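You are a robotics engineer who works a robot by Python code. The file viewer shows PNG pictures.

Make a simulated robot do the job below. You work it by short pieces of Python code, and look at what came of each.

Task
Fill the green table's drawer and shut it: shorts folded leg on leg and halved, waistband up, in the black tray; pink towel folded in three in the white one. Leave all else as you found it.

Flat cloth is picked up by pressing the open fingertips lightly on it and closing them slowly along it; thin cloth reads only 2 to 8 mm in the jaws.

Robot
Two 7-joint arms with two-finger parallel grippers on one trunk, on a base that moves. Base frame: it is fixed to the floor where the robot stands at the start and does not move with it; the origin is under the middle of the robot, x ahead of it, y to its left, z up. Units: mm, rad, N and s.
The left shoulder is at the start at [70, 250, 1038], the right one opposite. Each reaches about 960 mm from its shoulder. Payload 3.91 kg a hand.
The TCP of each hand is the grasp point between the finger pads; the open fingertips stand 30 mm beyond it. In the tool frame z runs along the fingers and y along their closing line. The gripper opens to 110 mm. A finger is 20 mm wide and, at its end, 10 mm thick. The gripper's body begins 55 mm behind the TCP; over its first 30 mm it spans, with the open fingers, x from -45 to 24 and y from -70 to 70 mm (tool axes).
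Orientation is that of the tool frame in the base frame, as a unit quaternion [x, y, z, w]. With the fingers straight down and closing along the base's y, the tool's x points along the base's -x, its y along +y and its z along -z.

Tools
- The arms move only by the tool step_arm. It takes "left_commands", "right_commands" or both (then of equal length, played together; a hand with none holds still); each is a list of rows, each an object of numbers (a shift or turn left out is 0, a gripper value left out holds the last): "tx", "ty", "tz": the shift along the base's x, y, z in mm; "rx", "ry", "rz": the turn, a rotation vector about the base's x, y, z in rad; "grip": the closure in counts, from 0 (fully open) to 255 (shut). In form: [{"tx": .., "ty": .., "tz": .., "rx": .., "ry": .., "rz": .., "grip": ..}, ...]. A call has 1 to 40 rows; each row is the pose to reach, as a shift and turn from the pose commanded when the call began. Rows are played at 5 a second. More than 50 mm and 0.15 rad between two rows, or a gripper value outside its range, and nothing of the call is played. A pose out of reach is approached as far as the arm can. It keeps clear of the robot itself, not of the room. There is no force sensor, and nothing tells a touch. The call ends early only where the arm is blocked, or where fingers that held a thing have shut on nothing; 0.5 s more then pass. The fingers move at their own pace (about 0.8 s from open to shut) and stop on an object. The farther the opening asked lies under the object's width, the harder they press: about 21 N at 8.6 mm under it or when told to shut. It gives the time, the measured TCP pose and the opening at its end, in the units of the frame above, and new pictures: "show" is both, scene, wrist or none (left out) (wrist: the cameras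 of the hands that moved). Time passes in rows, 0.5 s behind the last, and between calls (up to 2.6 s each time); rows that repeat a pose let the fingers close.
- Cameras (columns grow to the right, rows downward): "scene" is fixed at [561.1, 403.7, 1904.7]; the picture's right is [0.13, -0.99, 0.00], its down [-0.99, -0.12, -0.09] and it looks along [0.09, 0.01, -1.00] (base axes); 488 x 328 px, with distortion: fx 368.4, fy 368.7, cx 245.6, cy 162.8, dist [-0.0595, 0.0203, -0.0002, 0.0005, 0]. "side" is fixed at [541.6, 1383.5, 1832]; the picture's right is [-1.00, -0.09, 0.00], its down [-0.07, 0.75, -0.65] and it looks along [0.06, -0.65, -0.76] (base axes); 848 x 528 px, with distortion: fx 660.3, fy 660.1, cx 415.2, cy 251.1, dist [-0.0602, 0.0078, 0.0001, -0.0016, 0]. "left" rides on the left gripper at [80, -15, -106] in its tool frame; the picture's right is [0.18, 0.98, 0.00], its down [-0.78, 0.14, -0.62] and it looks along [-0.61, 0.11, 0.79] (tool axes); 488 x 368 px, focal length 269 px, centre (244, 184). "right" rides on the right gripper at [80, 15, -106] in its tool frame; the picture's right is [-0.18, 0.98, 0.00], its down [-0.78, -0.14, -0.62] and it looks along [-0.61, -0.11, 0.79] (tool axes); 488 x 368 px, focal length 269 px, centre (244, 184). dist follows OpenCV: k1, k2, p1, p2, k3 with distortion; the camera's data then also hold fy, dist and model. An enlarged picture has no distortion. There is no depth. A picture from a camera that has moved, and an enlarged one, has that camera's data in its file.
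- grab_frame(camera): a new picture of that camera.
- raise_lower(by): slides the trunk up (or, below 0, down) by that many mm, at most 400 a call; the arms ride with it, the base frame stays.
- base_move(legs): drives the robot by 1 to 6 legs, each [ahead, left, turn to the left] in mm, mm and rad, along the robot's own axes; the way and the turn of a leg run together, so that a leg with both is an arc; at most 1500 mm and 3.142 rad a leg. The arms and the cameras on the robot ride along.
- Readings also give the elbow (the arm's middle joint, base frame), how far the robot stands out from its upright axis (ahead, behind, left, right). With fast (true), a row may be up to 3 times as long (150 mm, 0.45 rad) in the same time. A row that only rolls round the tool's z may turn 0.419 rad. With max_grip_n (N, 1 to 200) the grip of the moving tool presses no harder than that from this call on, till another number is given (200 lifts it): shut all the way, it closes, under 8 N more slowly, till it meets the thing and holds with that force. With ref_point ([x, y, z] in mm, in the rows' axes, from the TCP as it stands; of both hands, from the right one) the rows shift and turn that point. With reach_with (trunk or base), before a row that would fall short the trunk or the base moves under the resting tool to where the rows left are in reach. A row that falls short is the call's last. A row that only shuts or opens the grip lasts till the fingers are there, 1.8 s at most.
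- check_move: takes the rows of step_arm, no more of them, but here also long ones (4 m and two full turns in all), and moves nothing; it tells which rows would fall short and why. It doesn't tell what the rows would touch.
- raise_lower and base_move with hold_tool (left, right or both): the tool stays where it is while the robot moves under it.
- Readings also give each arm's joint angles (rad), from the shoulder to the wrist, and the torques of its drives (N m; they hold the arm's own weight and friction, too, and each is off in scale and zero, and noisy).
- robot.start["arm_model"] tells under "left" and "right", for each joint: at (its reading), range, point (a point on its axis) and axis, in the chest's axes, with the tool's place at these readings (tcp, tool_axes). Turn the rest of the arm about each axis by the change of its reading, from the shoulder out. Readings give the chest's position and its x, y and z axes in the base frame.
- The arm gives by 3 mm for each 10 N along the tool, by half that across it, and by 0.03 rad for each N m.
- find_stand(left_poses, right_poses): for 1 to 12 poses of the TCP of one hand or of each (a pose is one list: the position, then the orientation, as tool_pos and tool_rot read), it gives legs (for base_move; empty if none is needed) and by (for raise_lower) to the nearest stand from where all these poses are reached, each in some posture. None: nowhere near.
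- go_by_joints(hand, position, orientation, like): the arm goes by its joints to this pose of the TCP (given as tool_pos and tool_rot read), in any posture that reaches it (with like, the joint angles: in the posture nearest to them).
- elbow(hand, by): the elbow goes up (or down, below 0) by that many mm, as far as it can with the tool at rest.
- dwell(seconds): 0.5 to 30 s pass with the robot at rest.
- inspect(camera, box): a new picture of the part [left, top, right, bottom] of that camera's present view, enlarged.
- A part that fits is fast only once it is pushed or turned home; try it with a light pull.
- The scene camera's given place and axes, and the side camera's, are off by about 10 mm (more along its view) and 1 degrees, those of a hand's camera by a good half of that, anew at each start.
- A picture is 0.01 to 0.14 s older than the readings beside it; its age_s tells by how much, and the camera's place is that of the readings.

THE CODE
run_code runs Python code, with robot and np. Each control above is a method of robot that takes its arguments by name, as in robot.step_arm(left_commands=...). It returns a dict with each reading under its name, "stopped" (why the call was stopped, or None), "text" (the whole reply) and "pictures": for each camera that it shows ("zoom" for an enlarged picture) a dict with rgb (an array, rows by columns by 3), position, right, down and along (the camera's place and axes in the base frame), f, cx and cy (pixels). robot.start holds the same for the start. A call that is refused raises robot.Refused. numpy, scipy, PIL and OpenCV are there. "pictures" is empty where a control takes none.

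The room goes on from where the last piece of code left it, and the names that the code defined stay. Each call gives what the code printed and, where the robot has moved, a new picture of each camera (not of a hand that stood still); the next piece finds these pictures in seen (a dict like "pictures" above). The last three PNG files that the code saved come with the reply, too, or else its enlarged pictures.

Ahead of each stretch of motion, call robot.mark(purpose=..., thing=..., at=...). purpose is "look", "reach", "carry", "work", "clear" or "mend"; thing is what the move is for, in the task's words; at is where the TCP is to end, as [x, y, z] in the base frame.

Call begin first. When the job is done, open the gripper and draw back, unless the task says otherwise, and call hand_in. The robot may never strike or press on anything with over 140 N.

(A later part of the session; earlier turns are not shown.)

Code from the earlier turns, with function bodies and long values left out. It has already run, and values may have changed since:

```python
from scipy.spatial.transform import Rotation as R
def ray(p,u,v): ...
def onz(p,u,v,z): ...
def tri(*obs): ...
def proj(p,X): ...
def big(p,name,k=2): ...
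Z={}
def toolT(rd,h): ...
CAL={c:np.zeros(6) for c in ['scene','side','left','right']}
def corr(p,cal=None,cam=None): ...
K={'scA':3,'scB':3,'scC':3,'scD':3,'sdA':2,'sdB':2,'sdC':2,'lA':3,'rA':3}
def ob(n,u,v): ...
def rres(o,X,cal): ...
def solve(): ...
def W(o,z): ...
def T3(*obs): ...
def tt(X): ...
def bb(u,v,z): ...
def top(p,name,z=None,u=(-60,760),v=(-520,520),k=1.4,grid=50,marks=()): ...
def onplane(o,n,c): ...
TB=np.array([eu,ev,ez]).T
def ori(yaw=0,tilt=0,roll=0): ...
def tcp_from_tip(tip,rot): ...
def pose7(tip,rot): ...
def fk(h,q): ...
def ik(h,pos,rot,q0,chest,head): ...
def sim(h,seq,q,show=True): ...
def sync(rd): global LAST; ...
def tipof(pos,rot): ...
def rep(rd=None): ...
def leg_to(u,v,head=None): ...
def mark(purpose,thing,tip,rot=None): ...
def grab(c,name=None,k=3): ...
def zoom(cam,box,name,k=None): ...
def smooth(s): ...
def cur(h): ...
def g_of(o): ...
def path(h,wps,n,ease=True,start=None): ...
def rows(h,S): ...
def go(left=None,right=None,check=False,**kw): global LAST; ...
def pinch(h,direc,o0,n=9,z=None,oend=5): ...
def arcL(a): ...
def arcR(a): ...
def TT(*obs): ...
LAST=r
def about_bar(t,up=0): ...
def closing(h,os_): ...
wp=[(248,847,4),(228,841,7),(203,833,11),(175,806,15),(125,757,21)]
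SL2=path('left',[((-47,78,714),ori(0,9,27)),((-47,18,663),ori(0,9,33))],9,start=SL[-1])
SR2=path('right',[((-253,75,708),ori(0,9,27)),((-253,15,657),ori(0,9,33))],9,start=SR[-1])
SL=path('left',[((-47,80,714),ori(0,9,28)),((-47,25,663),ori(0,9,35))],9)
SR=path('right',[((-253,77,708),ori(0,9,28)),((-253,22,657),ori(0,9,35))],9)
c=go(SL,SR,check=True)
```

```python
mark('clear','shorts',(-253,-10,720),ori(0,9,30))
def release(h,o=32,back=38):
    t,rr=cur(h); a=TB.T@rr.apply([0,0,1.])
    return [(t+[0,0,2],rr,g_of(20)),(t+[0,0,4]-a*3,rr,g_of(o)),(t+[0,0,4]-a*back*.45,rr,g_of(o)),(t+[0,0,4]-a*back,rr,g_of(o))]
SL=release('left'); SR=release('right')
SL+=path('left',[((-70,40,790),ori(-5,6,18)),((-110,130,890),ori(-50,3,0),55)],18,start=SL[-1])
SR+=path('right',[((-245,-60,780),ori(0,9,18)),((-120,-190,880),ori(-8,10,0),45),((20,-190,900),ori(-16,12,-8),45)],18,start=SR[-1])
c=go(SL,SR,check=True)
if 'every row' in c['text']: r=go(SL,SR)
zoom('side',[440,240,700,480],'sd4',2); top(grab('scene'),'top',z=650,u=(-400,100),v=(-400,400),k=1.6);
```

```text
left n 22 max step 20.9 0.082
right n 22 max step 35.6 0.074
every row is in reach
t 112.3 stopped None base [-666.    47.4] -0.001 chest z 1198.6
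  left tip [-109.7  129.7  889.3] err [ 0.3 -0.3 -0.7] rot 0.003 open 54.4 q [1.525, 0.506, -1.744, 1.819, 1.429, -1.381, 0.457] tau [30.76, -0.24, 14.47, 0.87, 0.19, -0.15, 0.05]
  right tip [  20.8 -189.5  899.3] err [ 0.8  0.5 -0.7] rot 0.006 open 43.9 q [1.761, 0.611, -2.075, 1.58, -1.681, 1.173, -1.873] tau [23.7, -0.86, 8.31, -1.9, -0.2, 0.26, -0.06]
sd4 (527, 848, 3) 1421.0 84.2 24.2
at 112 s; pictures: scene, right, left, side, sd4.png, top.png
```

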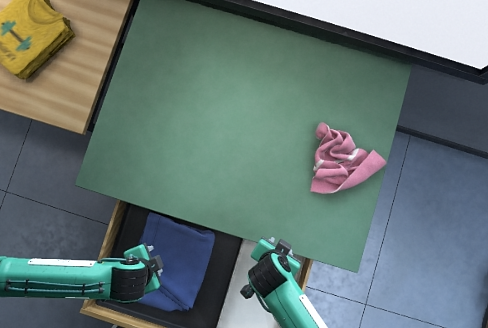

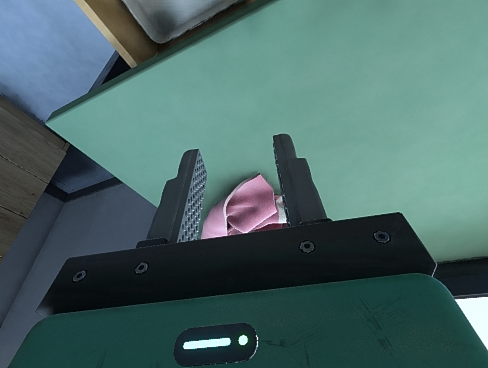

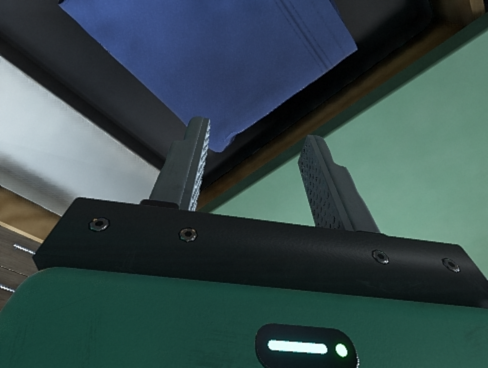

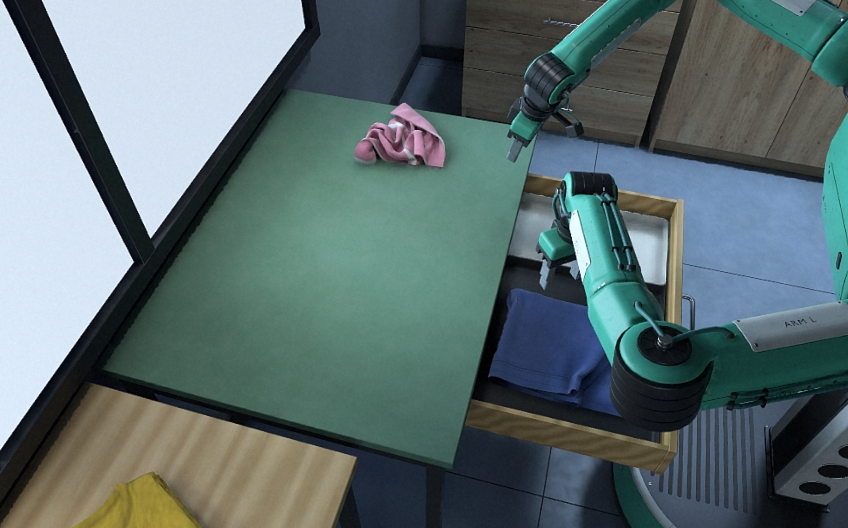

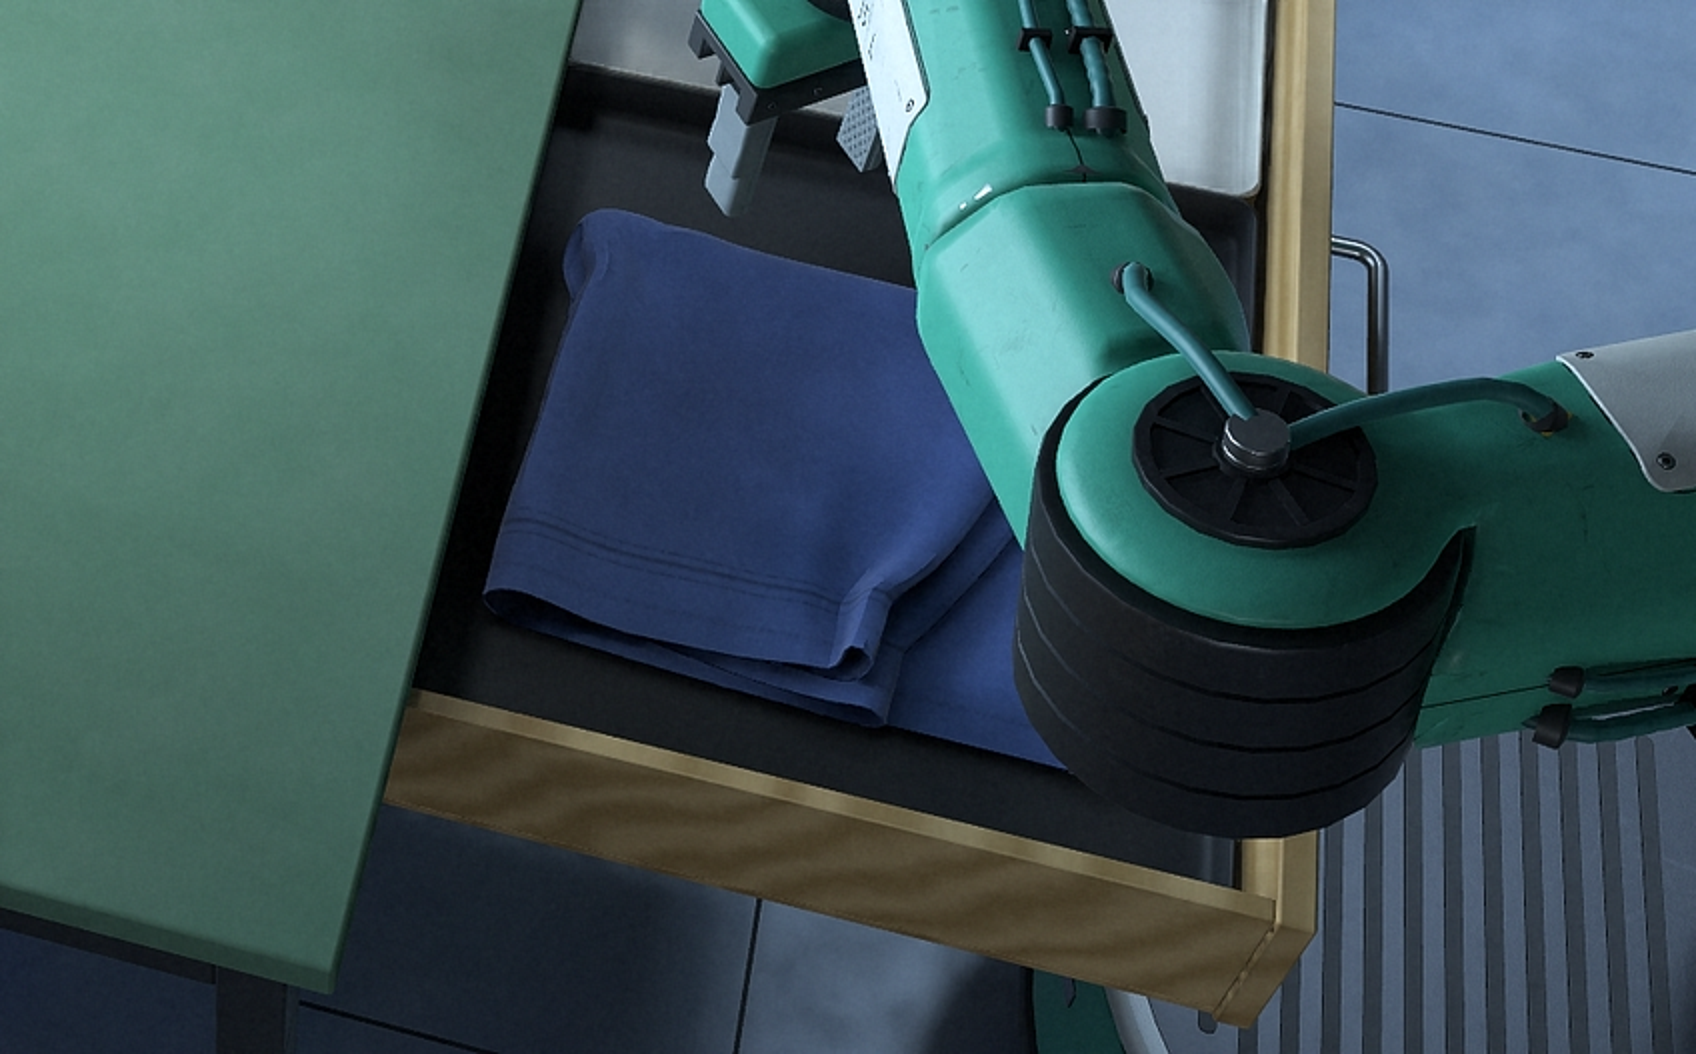

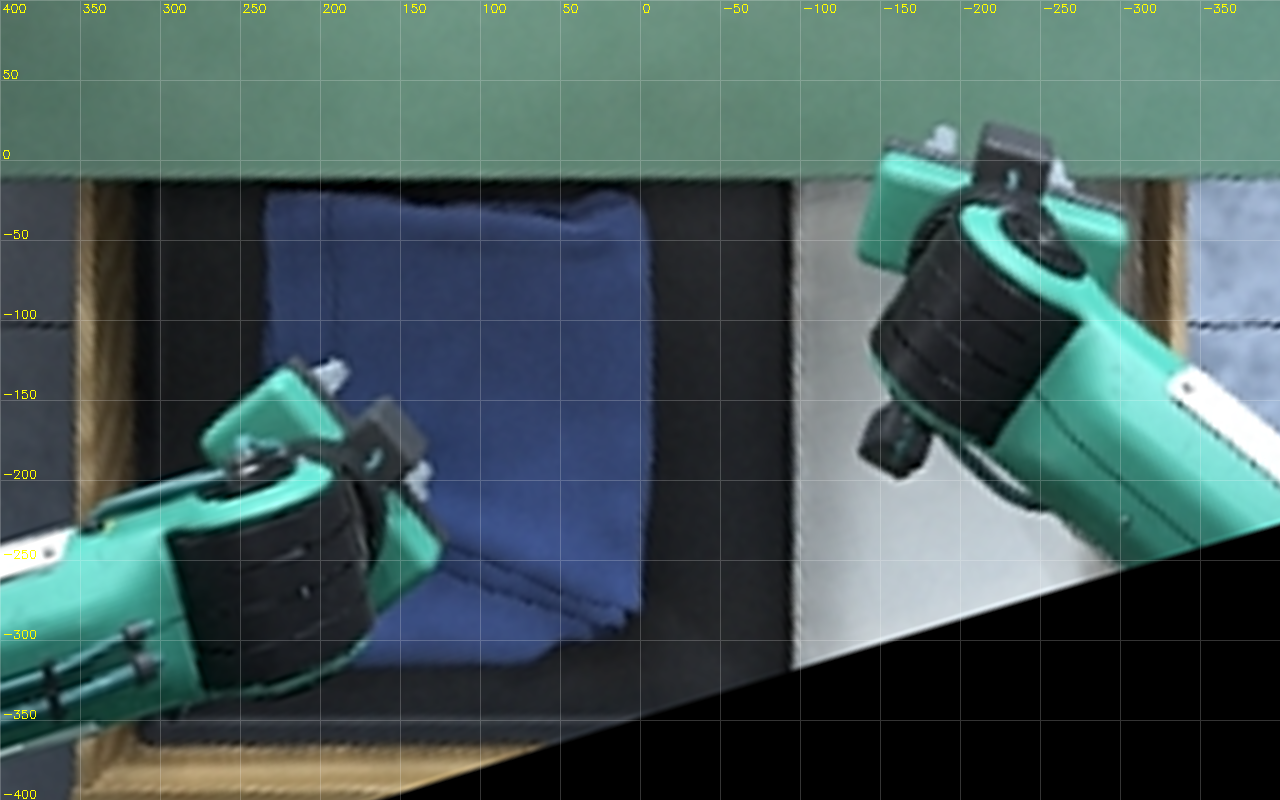

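```python
zoom('scene',[300,118,395,198],'scT',3); zoom('side',[345,95,455,172],'sdT',2)
```

```text
scT (327, 488, 3) 1495.0 -172.7 183.4
sdT (527, 848, 3) 4483.6 526.9 1064.2
at 112 s; pictures: scT.png, sdT.png
```

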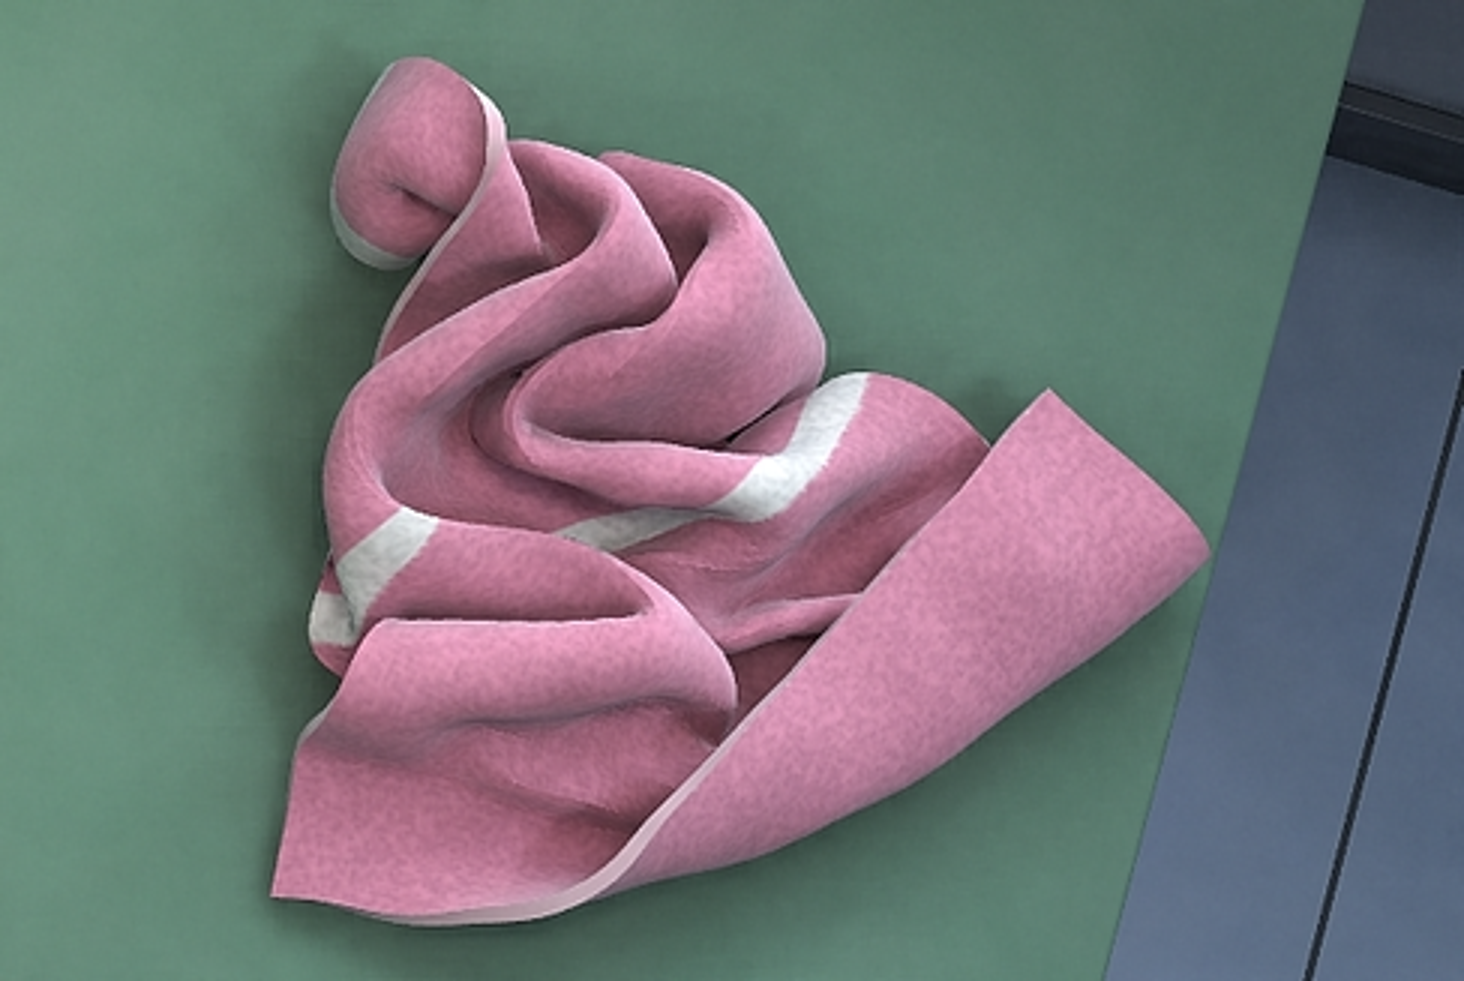

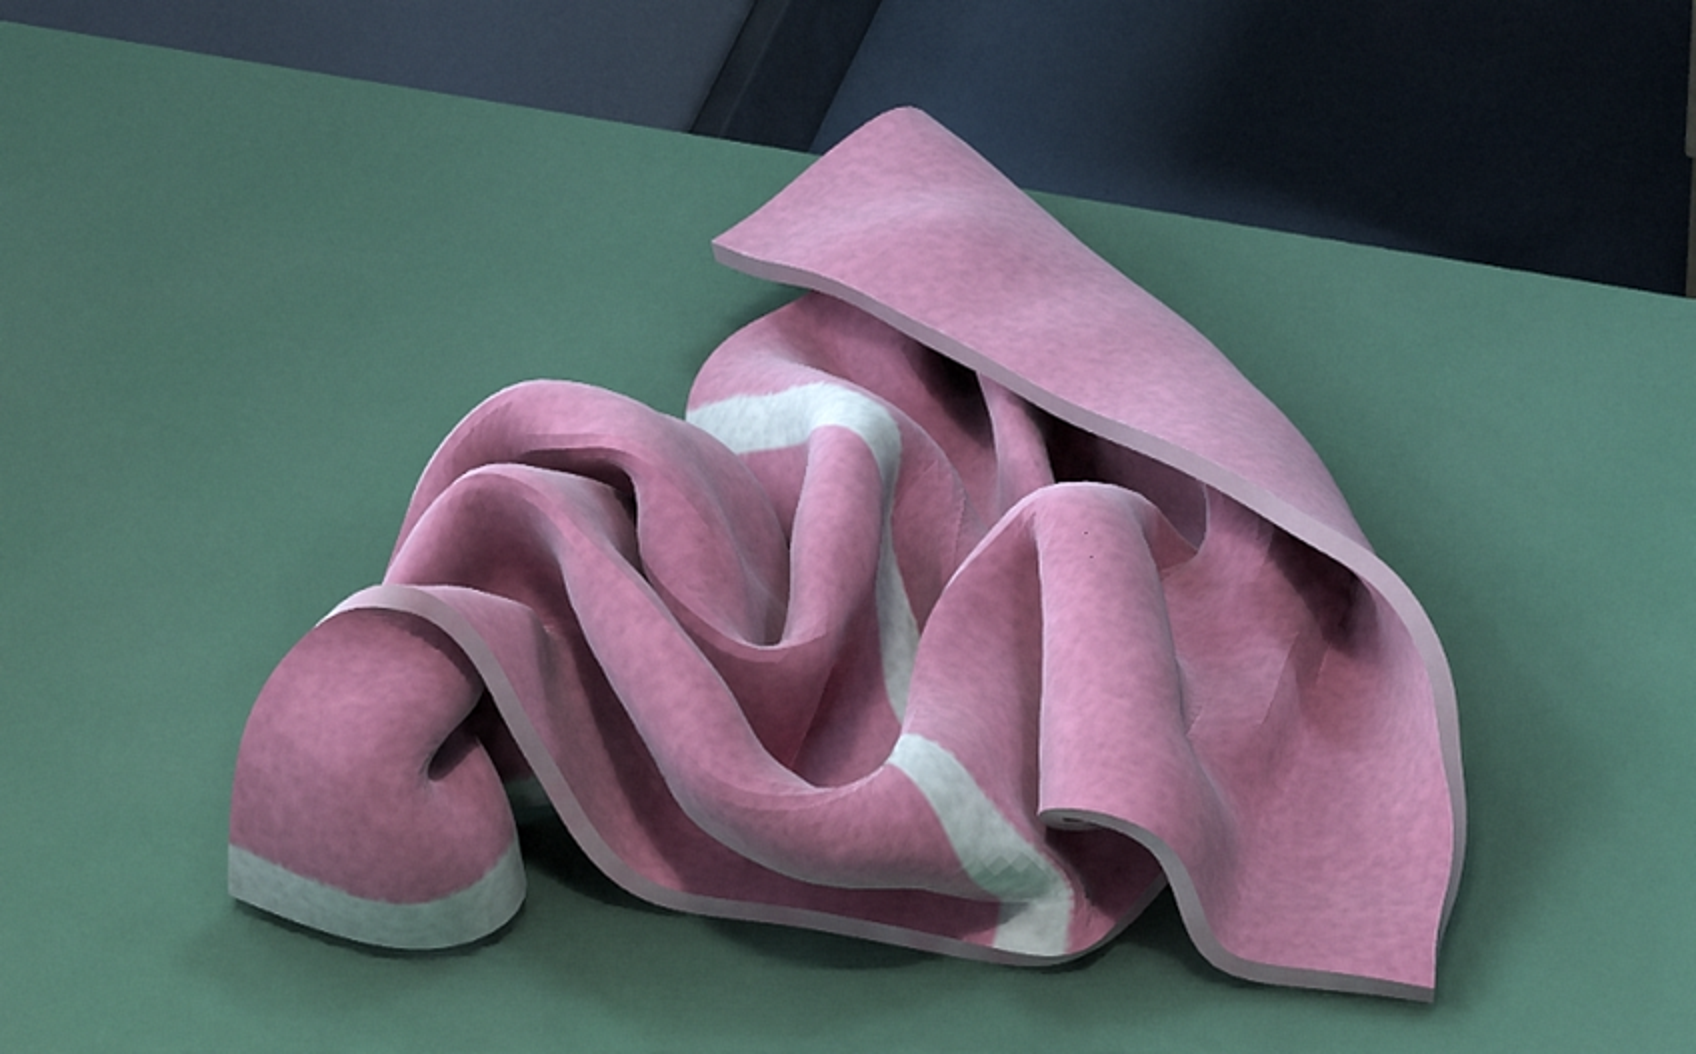

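```python
def match(n1,pts,n2,poly):
    poly=np.array(poly,float); s=np.linspace(0,len(poly)-1,400)
    Q=np.c_[np.interp(s,range(len(poly)),poly[:,0]),np.interp(s,range(len(poly)),poly[:,1])]
    c2=corr(Z[n2]); rays=[ray(c2,*ob(n2,*q)[1:]) for q in Q]; out=[]
    for p in pts:
        o,d=ray(corr(Z[n1]),*ob(n1,*p)[1:])
        e=[abs((o2-o)@np.cross(d,d2))/np.linalg.norm(np.cross(d,d2)) for o2,d2 in rays]; i=int(np.argmin(e))
        out.append(TT(ob(n1,*p),ob(n2,*Q[i]))[0]); print(p,out[-1],round(e[i],1))
    return out
print('B',TT(ob('scT',1048,388),ob('sdT',712,240)),'fold end',TT(ob('scT',1210,550),ob('sdT',908,107)),'A',TT(ob('scT',273,895),ob('sdT',1435,990)))
match('scT',[(985,455),(955,497),(863,595),(735,730),(625,845),(585,880),(520,908),(400,917)],'sdT',[(712,240),(800,268),(975,352),(1180,448),(1370,552),(1425,620),(1450,720),(1452,850),(1435,990)])
print('B side'); match('scT',[(1100,430),(1160,485)],'sdT',[(712,240),(800,175),(880,118),(908,107)])
print('lower'); match('scT',[(870,373),(930,392),(990,443)],'sdT',[(688,412),(700,372),(735,333),(810,293)])
print('A side'); match('scT',[(288,810),(300,738),(340,690),(378,622)],'sdT',[(1435,990),(1240,958),(1200,920),(1160,840),(1100,812),(1042,812)])
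for n,a,b in [('ridge',(650,605),(1035,510)),('stripe top',(755,460),(815,425)),('far top',(735,228),(625,462))]: print(n,TT(ob('scT',*a),ob('sdT',*b)))
```

```text
B (array([ 377.5, -400.9,  776.6]), [0.0, 0.0]) fold end (array([ 351.5, -450.7,  776.4]), [1.9, 1.9]) A (array([ 197.7, -250.7,  759.6]), [0.1, 0.1])
(985, 455) [ 354.7 -388.   783.4] 0.2
(955, 497) [ 342.3 -383.7  782.8] 0.1
(863, 595) [ 310.8 -367.   786.6] 0.3
(735, 730) [ 268.1 -343.6  792.8] 0.1
(625, 845) [ 232.4 -324.6  794.6] 0.0
(585, 880) [ 221.6 -318.5  790.5] 0.1
(520, 908) [ 211.2 -307.3  779.8] 0.0
(400, 917) [ 202.  -282.   764.8] 1.1
B side
(1100, 430) [ 371.  -416.4  776.4] 0.0
(1160, 485) [ 361.6 -434.1  777.9] 0.0
lower
(870, 373) [ 369.4 -358.3  769.9] 0.1
(930, 392) [ 368.9 -373.9  771.5] 0.0
(990, 443) [ 360.9 -392.2  770.7] 0.0
A side
(288, 810) [ 219.4 -248.1  761.4] 0.2
(300, 738) [ 237.1 -244.6  769.6] 0.0
(340, 690) [ 249.8 -248.2  786. ] 0.1
(378, 622) [ 269.5 -253.2  782.3] 0.1
ridge (array([ 290. , -313.9,  798.4]), [1.1, 1.1])
stripe top (array([ 334.5, -329.6,  796. ]), [0.5, 0.5])
far top (array([ 377.2, -310.8,  796.3]), [11.5, 11.5])
at 112 s; pictures: none, as the robot has not moved
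```

```python
mark('reach','pink towel, two corners',(370,-396,765))
r=robot.base_move(legs=[leg_to(-362,-255)]); sync(r); rep(r)
def ori2(yaw,roll,lean):
    """yaw of the cloth frame; roll about its edge (<0: fingers point to its -y); lean>0: fingers point along its +x"""
    D=np.diag([-1.,1,-1])
    M=R.from_rotvec([0,0,np.radians(yaw)]).as_matrix()@R.from_rotvec([np.radians(roll),0,0]).as_matrix()@R.from_rotvec([0,-np.radians(lean),0]).as_matrix()@D
    return R.from_matrix(TB@M)
rB=ori2(-28,-33,8); MB=TB.T@rB.as_matrix(); print(MB*100)
eB=np.array([np.cos(np.radians(-28)),np.sin(np.radians(-28)),0]); nB=np.array([eB[1],-eB[0],0])
Bc=np.array([377.5,-400.9,0])
low=Bc-9*eB+9*nB+[0,0,761]      # pad-side tip of the lower finger
OB=44
tipB=low-MB[:,1]*OB/2; print(tipB, 'upper',low-MB[:,1]*OB)
SR=path('right',[(tipB-22*nB+[0,0,60],ori2(-26,-28,9),OB),(tipB-22*nB+[0,0,22],rB,OB)],12)
SR2=path('right',[(tipB-20*nB+[0,0,2],rB),(tipB,rB)],6,start=SR[-1])
c=go(None,SR+SR2,check=True)
```

```text
t 115.3 stopped None base [-353.4 -250.1] 0.01 chest z 1198.6
  left tip [ 197.5 -163.5  888.9] err [0. 0. 0.] rot 0.0 open 54.4 q [1.525, 0.504, -1.744, 1.817, 1.429, -1.381, 0.457] tau [29.94, 0.44, 14.22, 0.51, 0.14, -0.21, 0.06]
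  right tip [ 330.4 -481.1  899.1] err [0. 0. 0.] rot 0.0 open 43.9 q [1.761, 0.613, -2.075, 1.583, -1.686, 1.168, -1.869] tau [23.8, -1.57, 8.38, -1.86, -0.21, 0.24, -0.06]
[[-91.   39.4 -13. ]
 [ 39.8  74.1 -54.2]
 [-11.7 -54.5 -83.1]]
[ 356.7 -420.9  773. ] upper [ 348.  -437.2  785. ]
right n 18 max step 17.3 0.063
every row is in reach
at 115 s; pictures: scene, right, left, side
```

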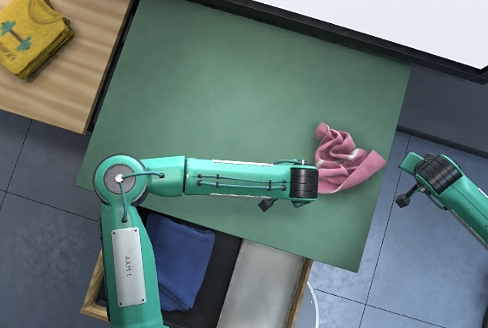

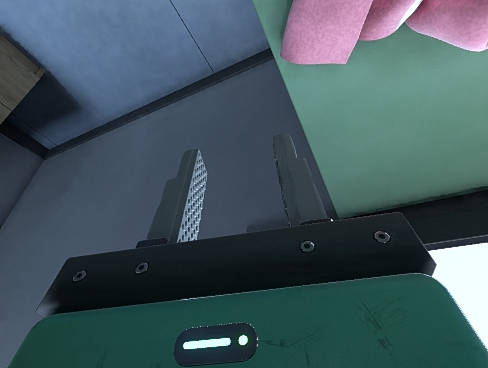

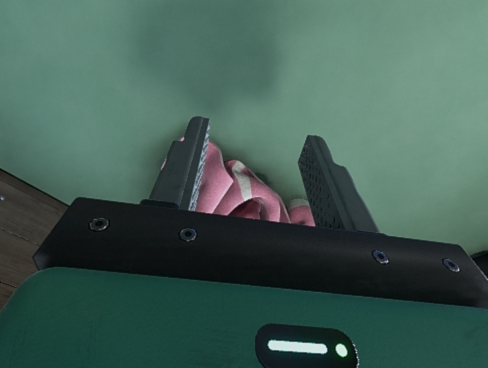

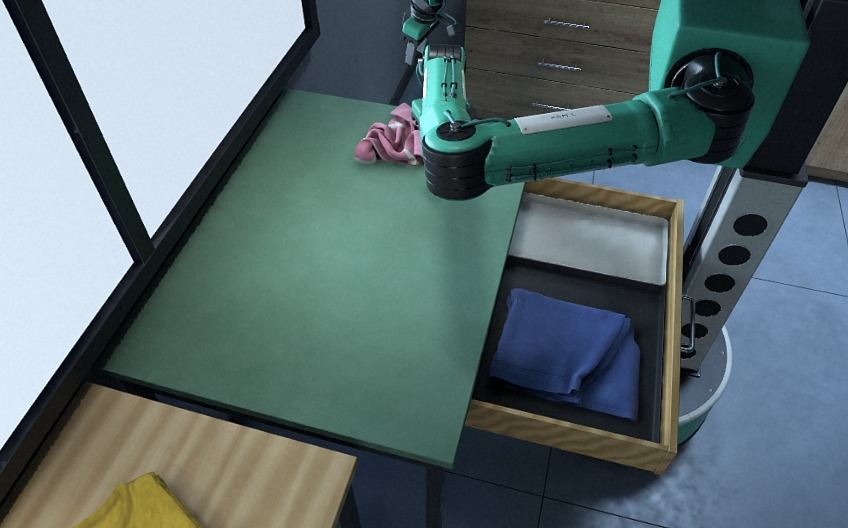

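```python
r=go(None,SR)
zoom('right',[130,60,370,240],'r3',3); zoom('side',[345,70,455,160],'sdT2',1)
```

```text
t 118.6 stopped None base [-353.5 -250. ] 0.01 chest z 1198.7
  left tip [ 197.  -161.9  889.1] err [-0.5  1.5  0.2] rot 0.002 open 54.4 q [1.527, 0.506, -1.744, 1.819, 1.429, -1.381, 0.459] tau [29.83, -0.14, 14.31, 0.22, 0.17, -0.04, 0.07]
  right tip [ 366.9 -400.7  795.1] err [-0.1  0.8  0.1] rot 0.006 open 43.9 q [1.443, -0.016, -2.155, 0.677, -1.543, 1.588, -1.963] tau [27.95, -0.5, 4.07, -3.43, -0.26, 0.64, -0.07]
r3 (368, 488, 3) 547.4 231.8 253.1
sdT2 (527, 848, 3) 3828.3 511.8 1055.5
at 119 s; pictures: scene, right, side, r3.png, sdT2.png
```

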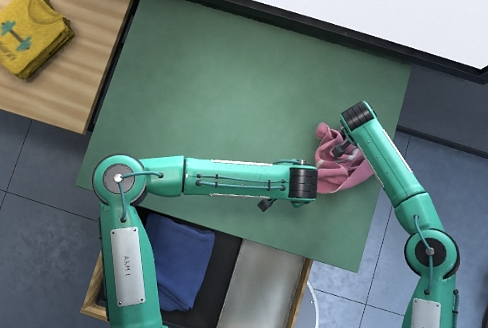

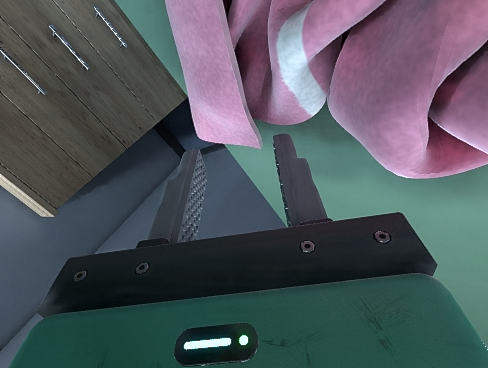

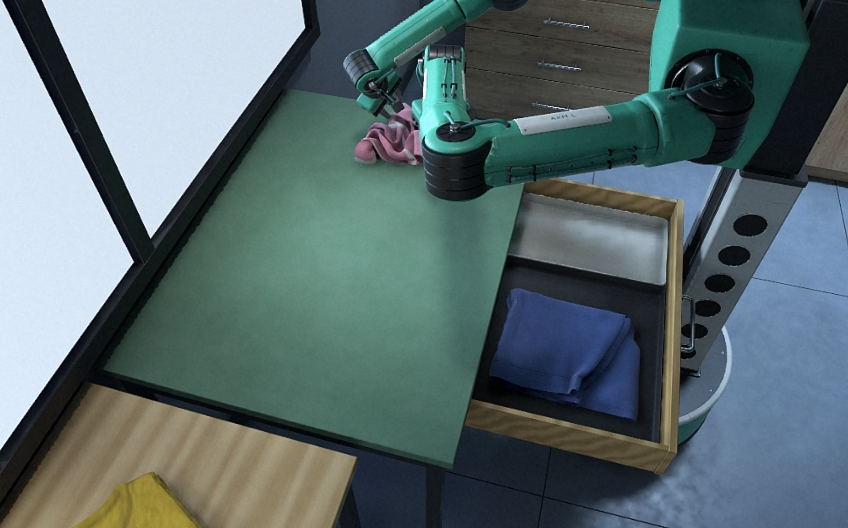

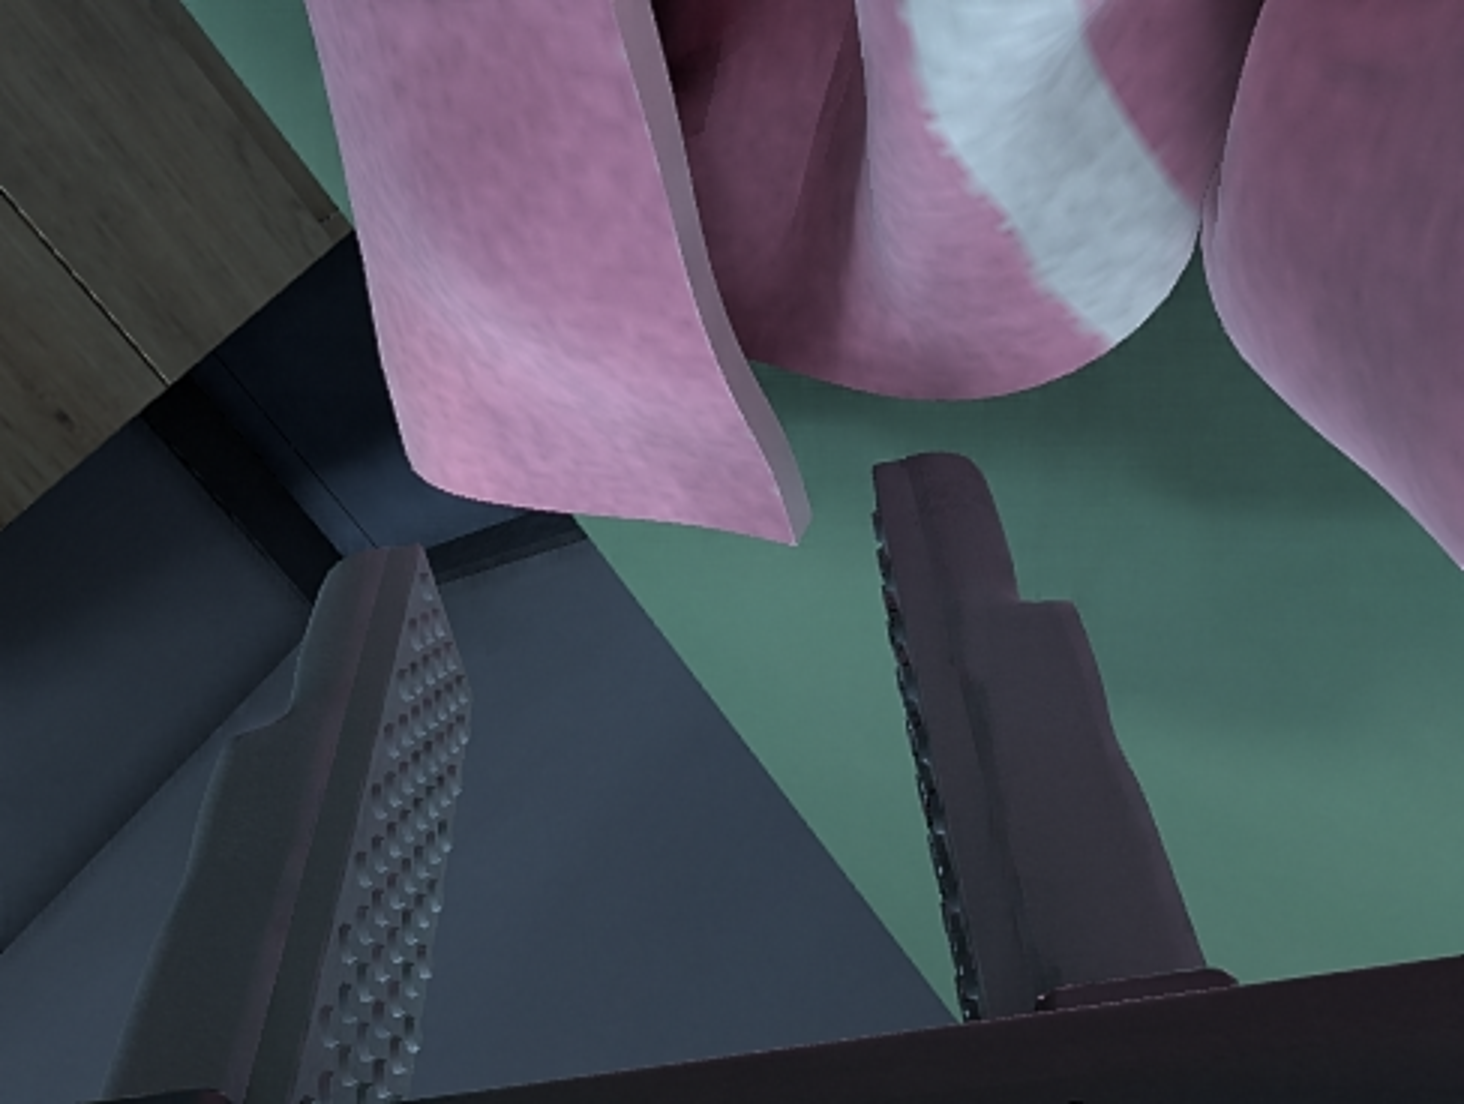

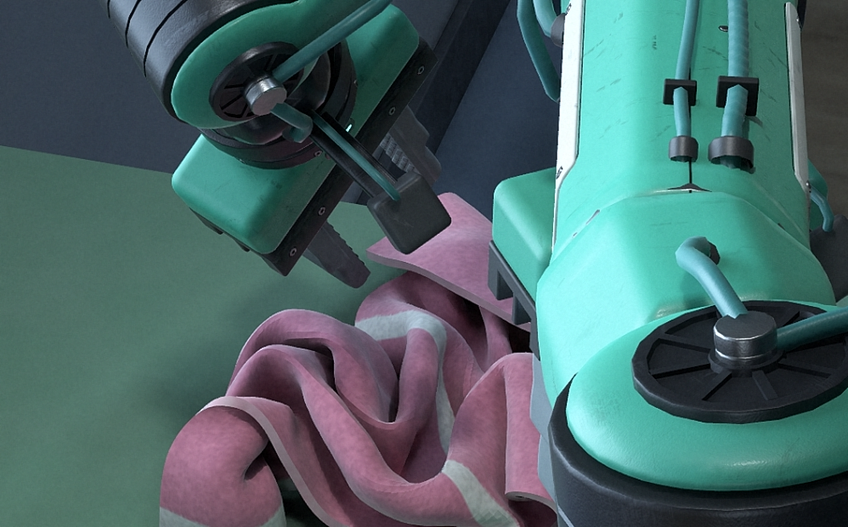

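```python
Bw=bb(377.5,-400.9,776.6)
print('B ray residual',TB.T@rres(ob('r3',796,544),Bw,CAL), 'dir',TB.T@ray(corr(Z['r3']),*ob('r3',796,544)[1:])[1])
pr,Rr_=toolT(LAST,'right'); K['sdT2']=1
X=pr+Rr_@[10,22,30]; print(proj(corr(Z['sdT2']),X),TB.T@rres(ob('sdT2',370,272),X,CAL))
X=pr+Rr_@[10,-22,30]; print(proj(corr(Z['sdT2']),X))
```

```text
B ray residual [2.  0.4 0.7] dir [ 0.3 -0.7 -0.6]
[375.7 271.2] [-2.3 -1.   0.2]
[433.1 188.8]
at 119 s; pictures: none, as the robot has not moved
```

```python
tipB=tipB+[-2.5,0,0]
S=path('right',[(tipB-20*nB+[0,0,1],rB),(tipB+nB,rB)],6)
r=go(None,S)
zoom('right',[130,60,370,240],'r3',2)
```

```text
t 120.2 stopped None base [-353.6 -249.9] 0.01 chest z 1198.8
  left tip [ 196.9 -161.9  889.1] err [-0.6  1.6  0.2] rot 0.002 open 54.4 q [1.525, 0.506, -1.744, 1.819, 1.429, -1.381, 0.457] tau [29.92, -0.21, 14.16, 0.29, 0.1, -0.12, 0.03]
  right tip [ 353.8 -420.2  774.4] err [0.2 1.6 1.4] rot 0.007 open 44.1 q [1.438, 0.047, -2.164, 0.777, -1.56, 1.546, -1.915] tau [25.21, 1.17, 3.26, -3.44, -0.33, 0.98, -0.12]
r3 (368, 488, 3) 547.4 231.8 253.1
at 120 s; pictures: scene, right, side, r3.png
```

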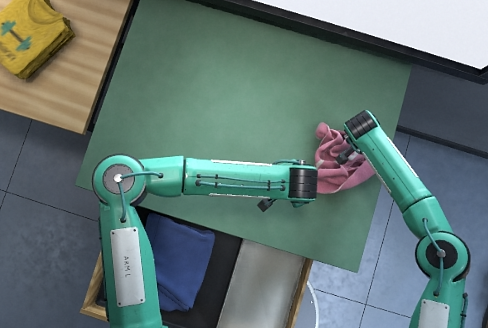

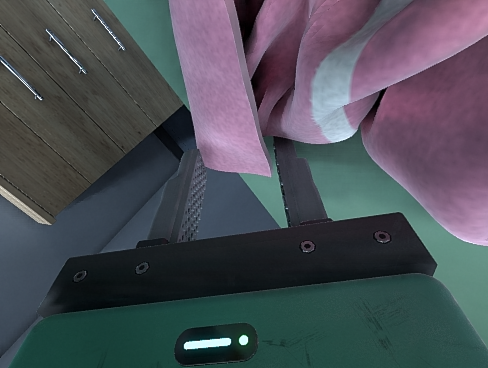

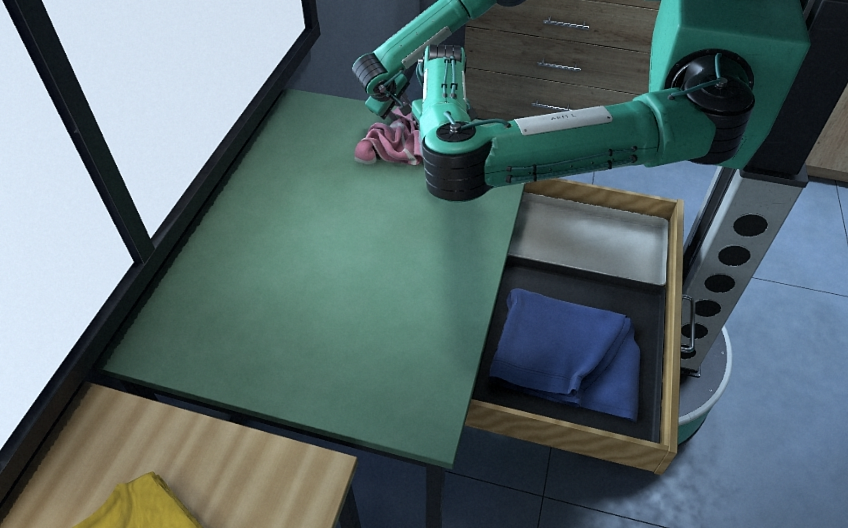

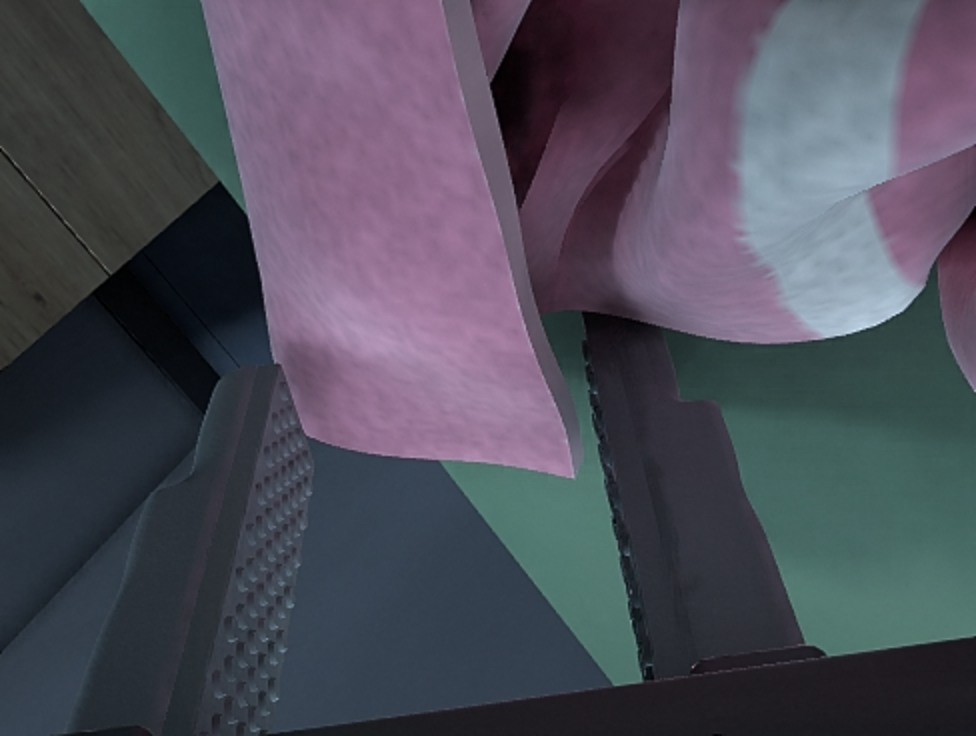

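```python
t0,_=cur('right'); S=[]
for o in (40,34,28,22,16,10,0):
    oo=max(o-3,5); S.append((t0+eB*2.5+MB[:,1]*(44-oo)/2+[0,0,1],rB,g_of(o) if o else 255))
S.append(S[-1])
r=go(None,S)
zoom('right',[130,60,370,240],'r3',2)
```

```text
t 122.4 stopped None base [-353.5 -250. ] 0.01 chest z 1198.7
  left tip [ 196.9 -162.   889.1] err [-0.6  1.5  0.2] rot 0.002 open 54.4 q [1.525, 0.506, -1.744, 1.819, 1.429, -1.381, 0.459] tau [30.13, 0.19, 14.41, 0.25, 0.11, -0.02, 0.01]
  right tip [ 363.5 -408.5  764.1] err [-0.1  0.   0.7] rot 0.007 open 5.0 q [1.388, -0.026, -2.164, 0.621, -1.559, 1.557, -1.979] tau [27.1, -0.98, 3.55, -3.61, -0.21, 0.46, -0.04]
r3 (368, 488, 3) 547.4 231.8 253.1
at 122 s; pictures: scene, right, side, r3.png
```

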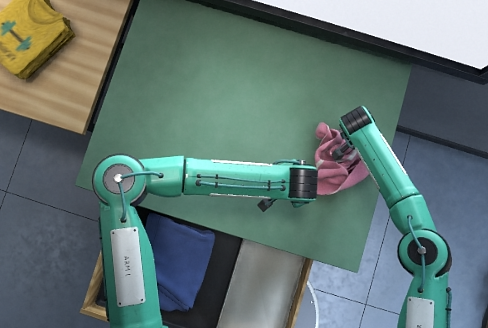

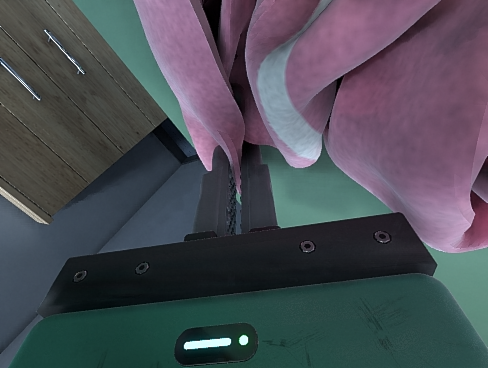

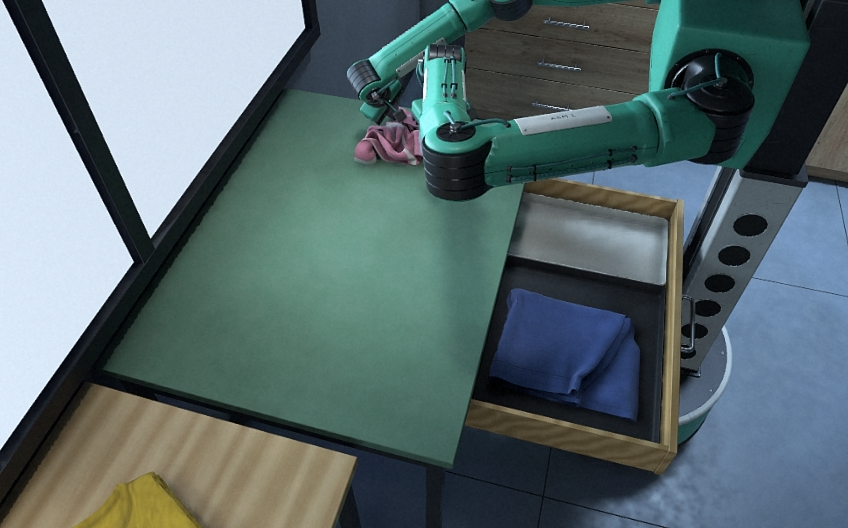

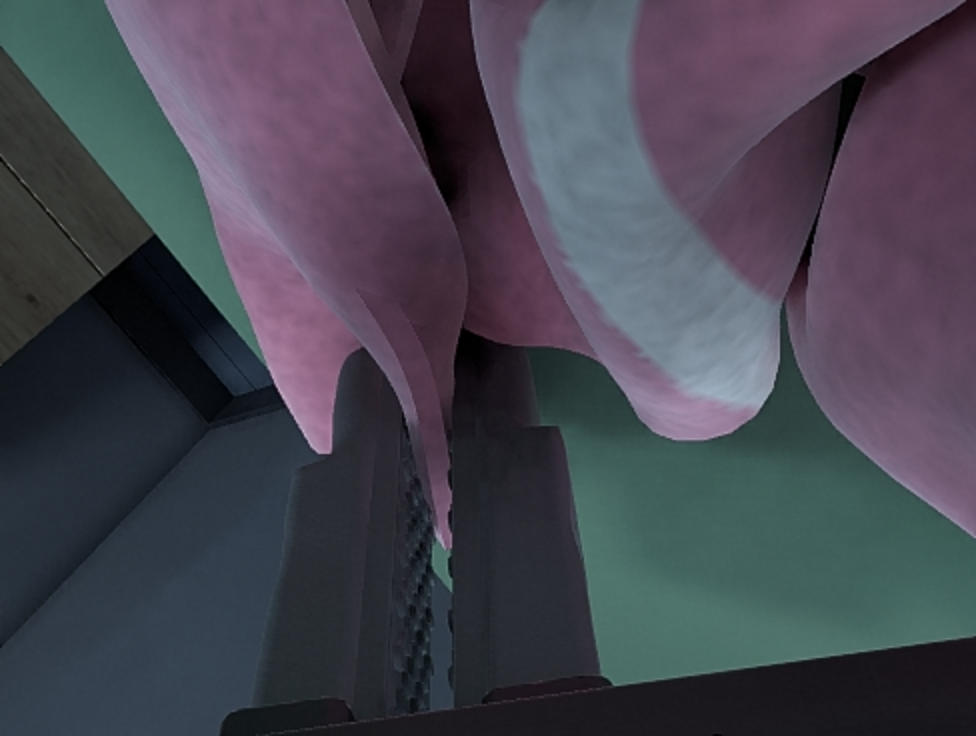

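```python
rA=ori2(-90,0,8)
SR=path('right',[((362,-412,790),ori2(-26,-24,10)),((358,-420,822),ori2(-20,-5,14))],12)
SL=path('left',[((208,-240,830),ori2(-84,0,6),48),((214,-259,795),rA,46)],12)
c=go(SL,SR,check=True)
if 'every row' in c['text']: r=go(SL,SR)
zoom('left',[130,30,410,240],'l3',3); zoom('right',[110,20,390,230],'r3',2)
```

```text
left n 12 max step 15.3 0.078
right n 12 max step 7.9 0.055
every row is in reach
t 125.9 stopped None base [-353.5 -250. ] 0.01 chest z 1199.4
  left tip [ 213.5 -257.9  795.8] err [-0.5  1.1  0.8] rot 0.004 open 48.3 q [1.363, 0.309, -1.772, 1.555, 1.41, -1.171, -0.302] tau [31.49, -0.03, 14.25, 1.23, 0.13, 0.07, 0.09]
  right tip [ 357.5 -419.9  822.2] err [-0.5  0.1  0.2] rot 0.008 open 5.0 q [1.623, 0.398, -2.103, 1.361, -1.702, 1.11, -1.742] tau [25.09, -0.99, 7.4, -2.2, -0.24, 0.3, -0.04]
l3 (368, 488, 3) 469.2 198.7 269.4
r3 (368, 488, 3) 469.2 233.5 286.8
at 126 s; pictures: scene, right, left, side, l3.png, r3.png
```

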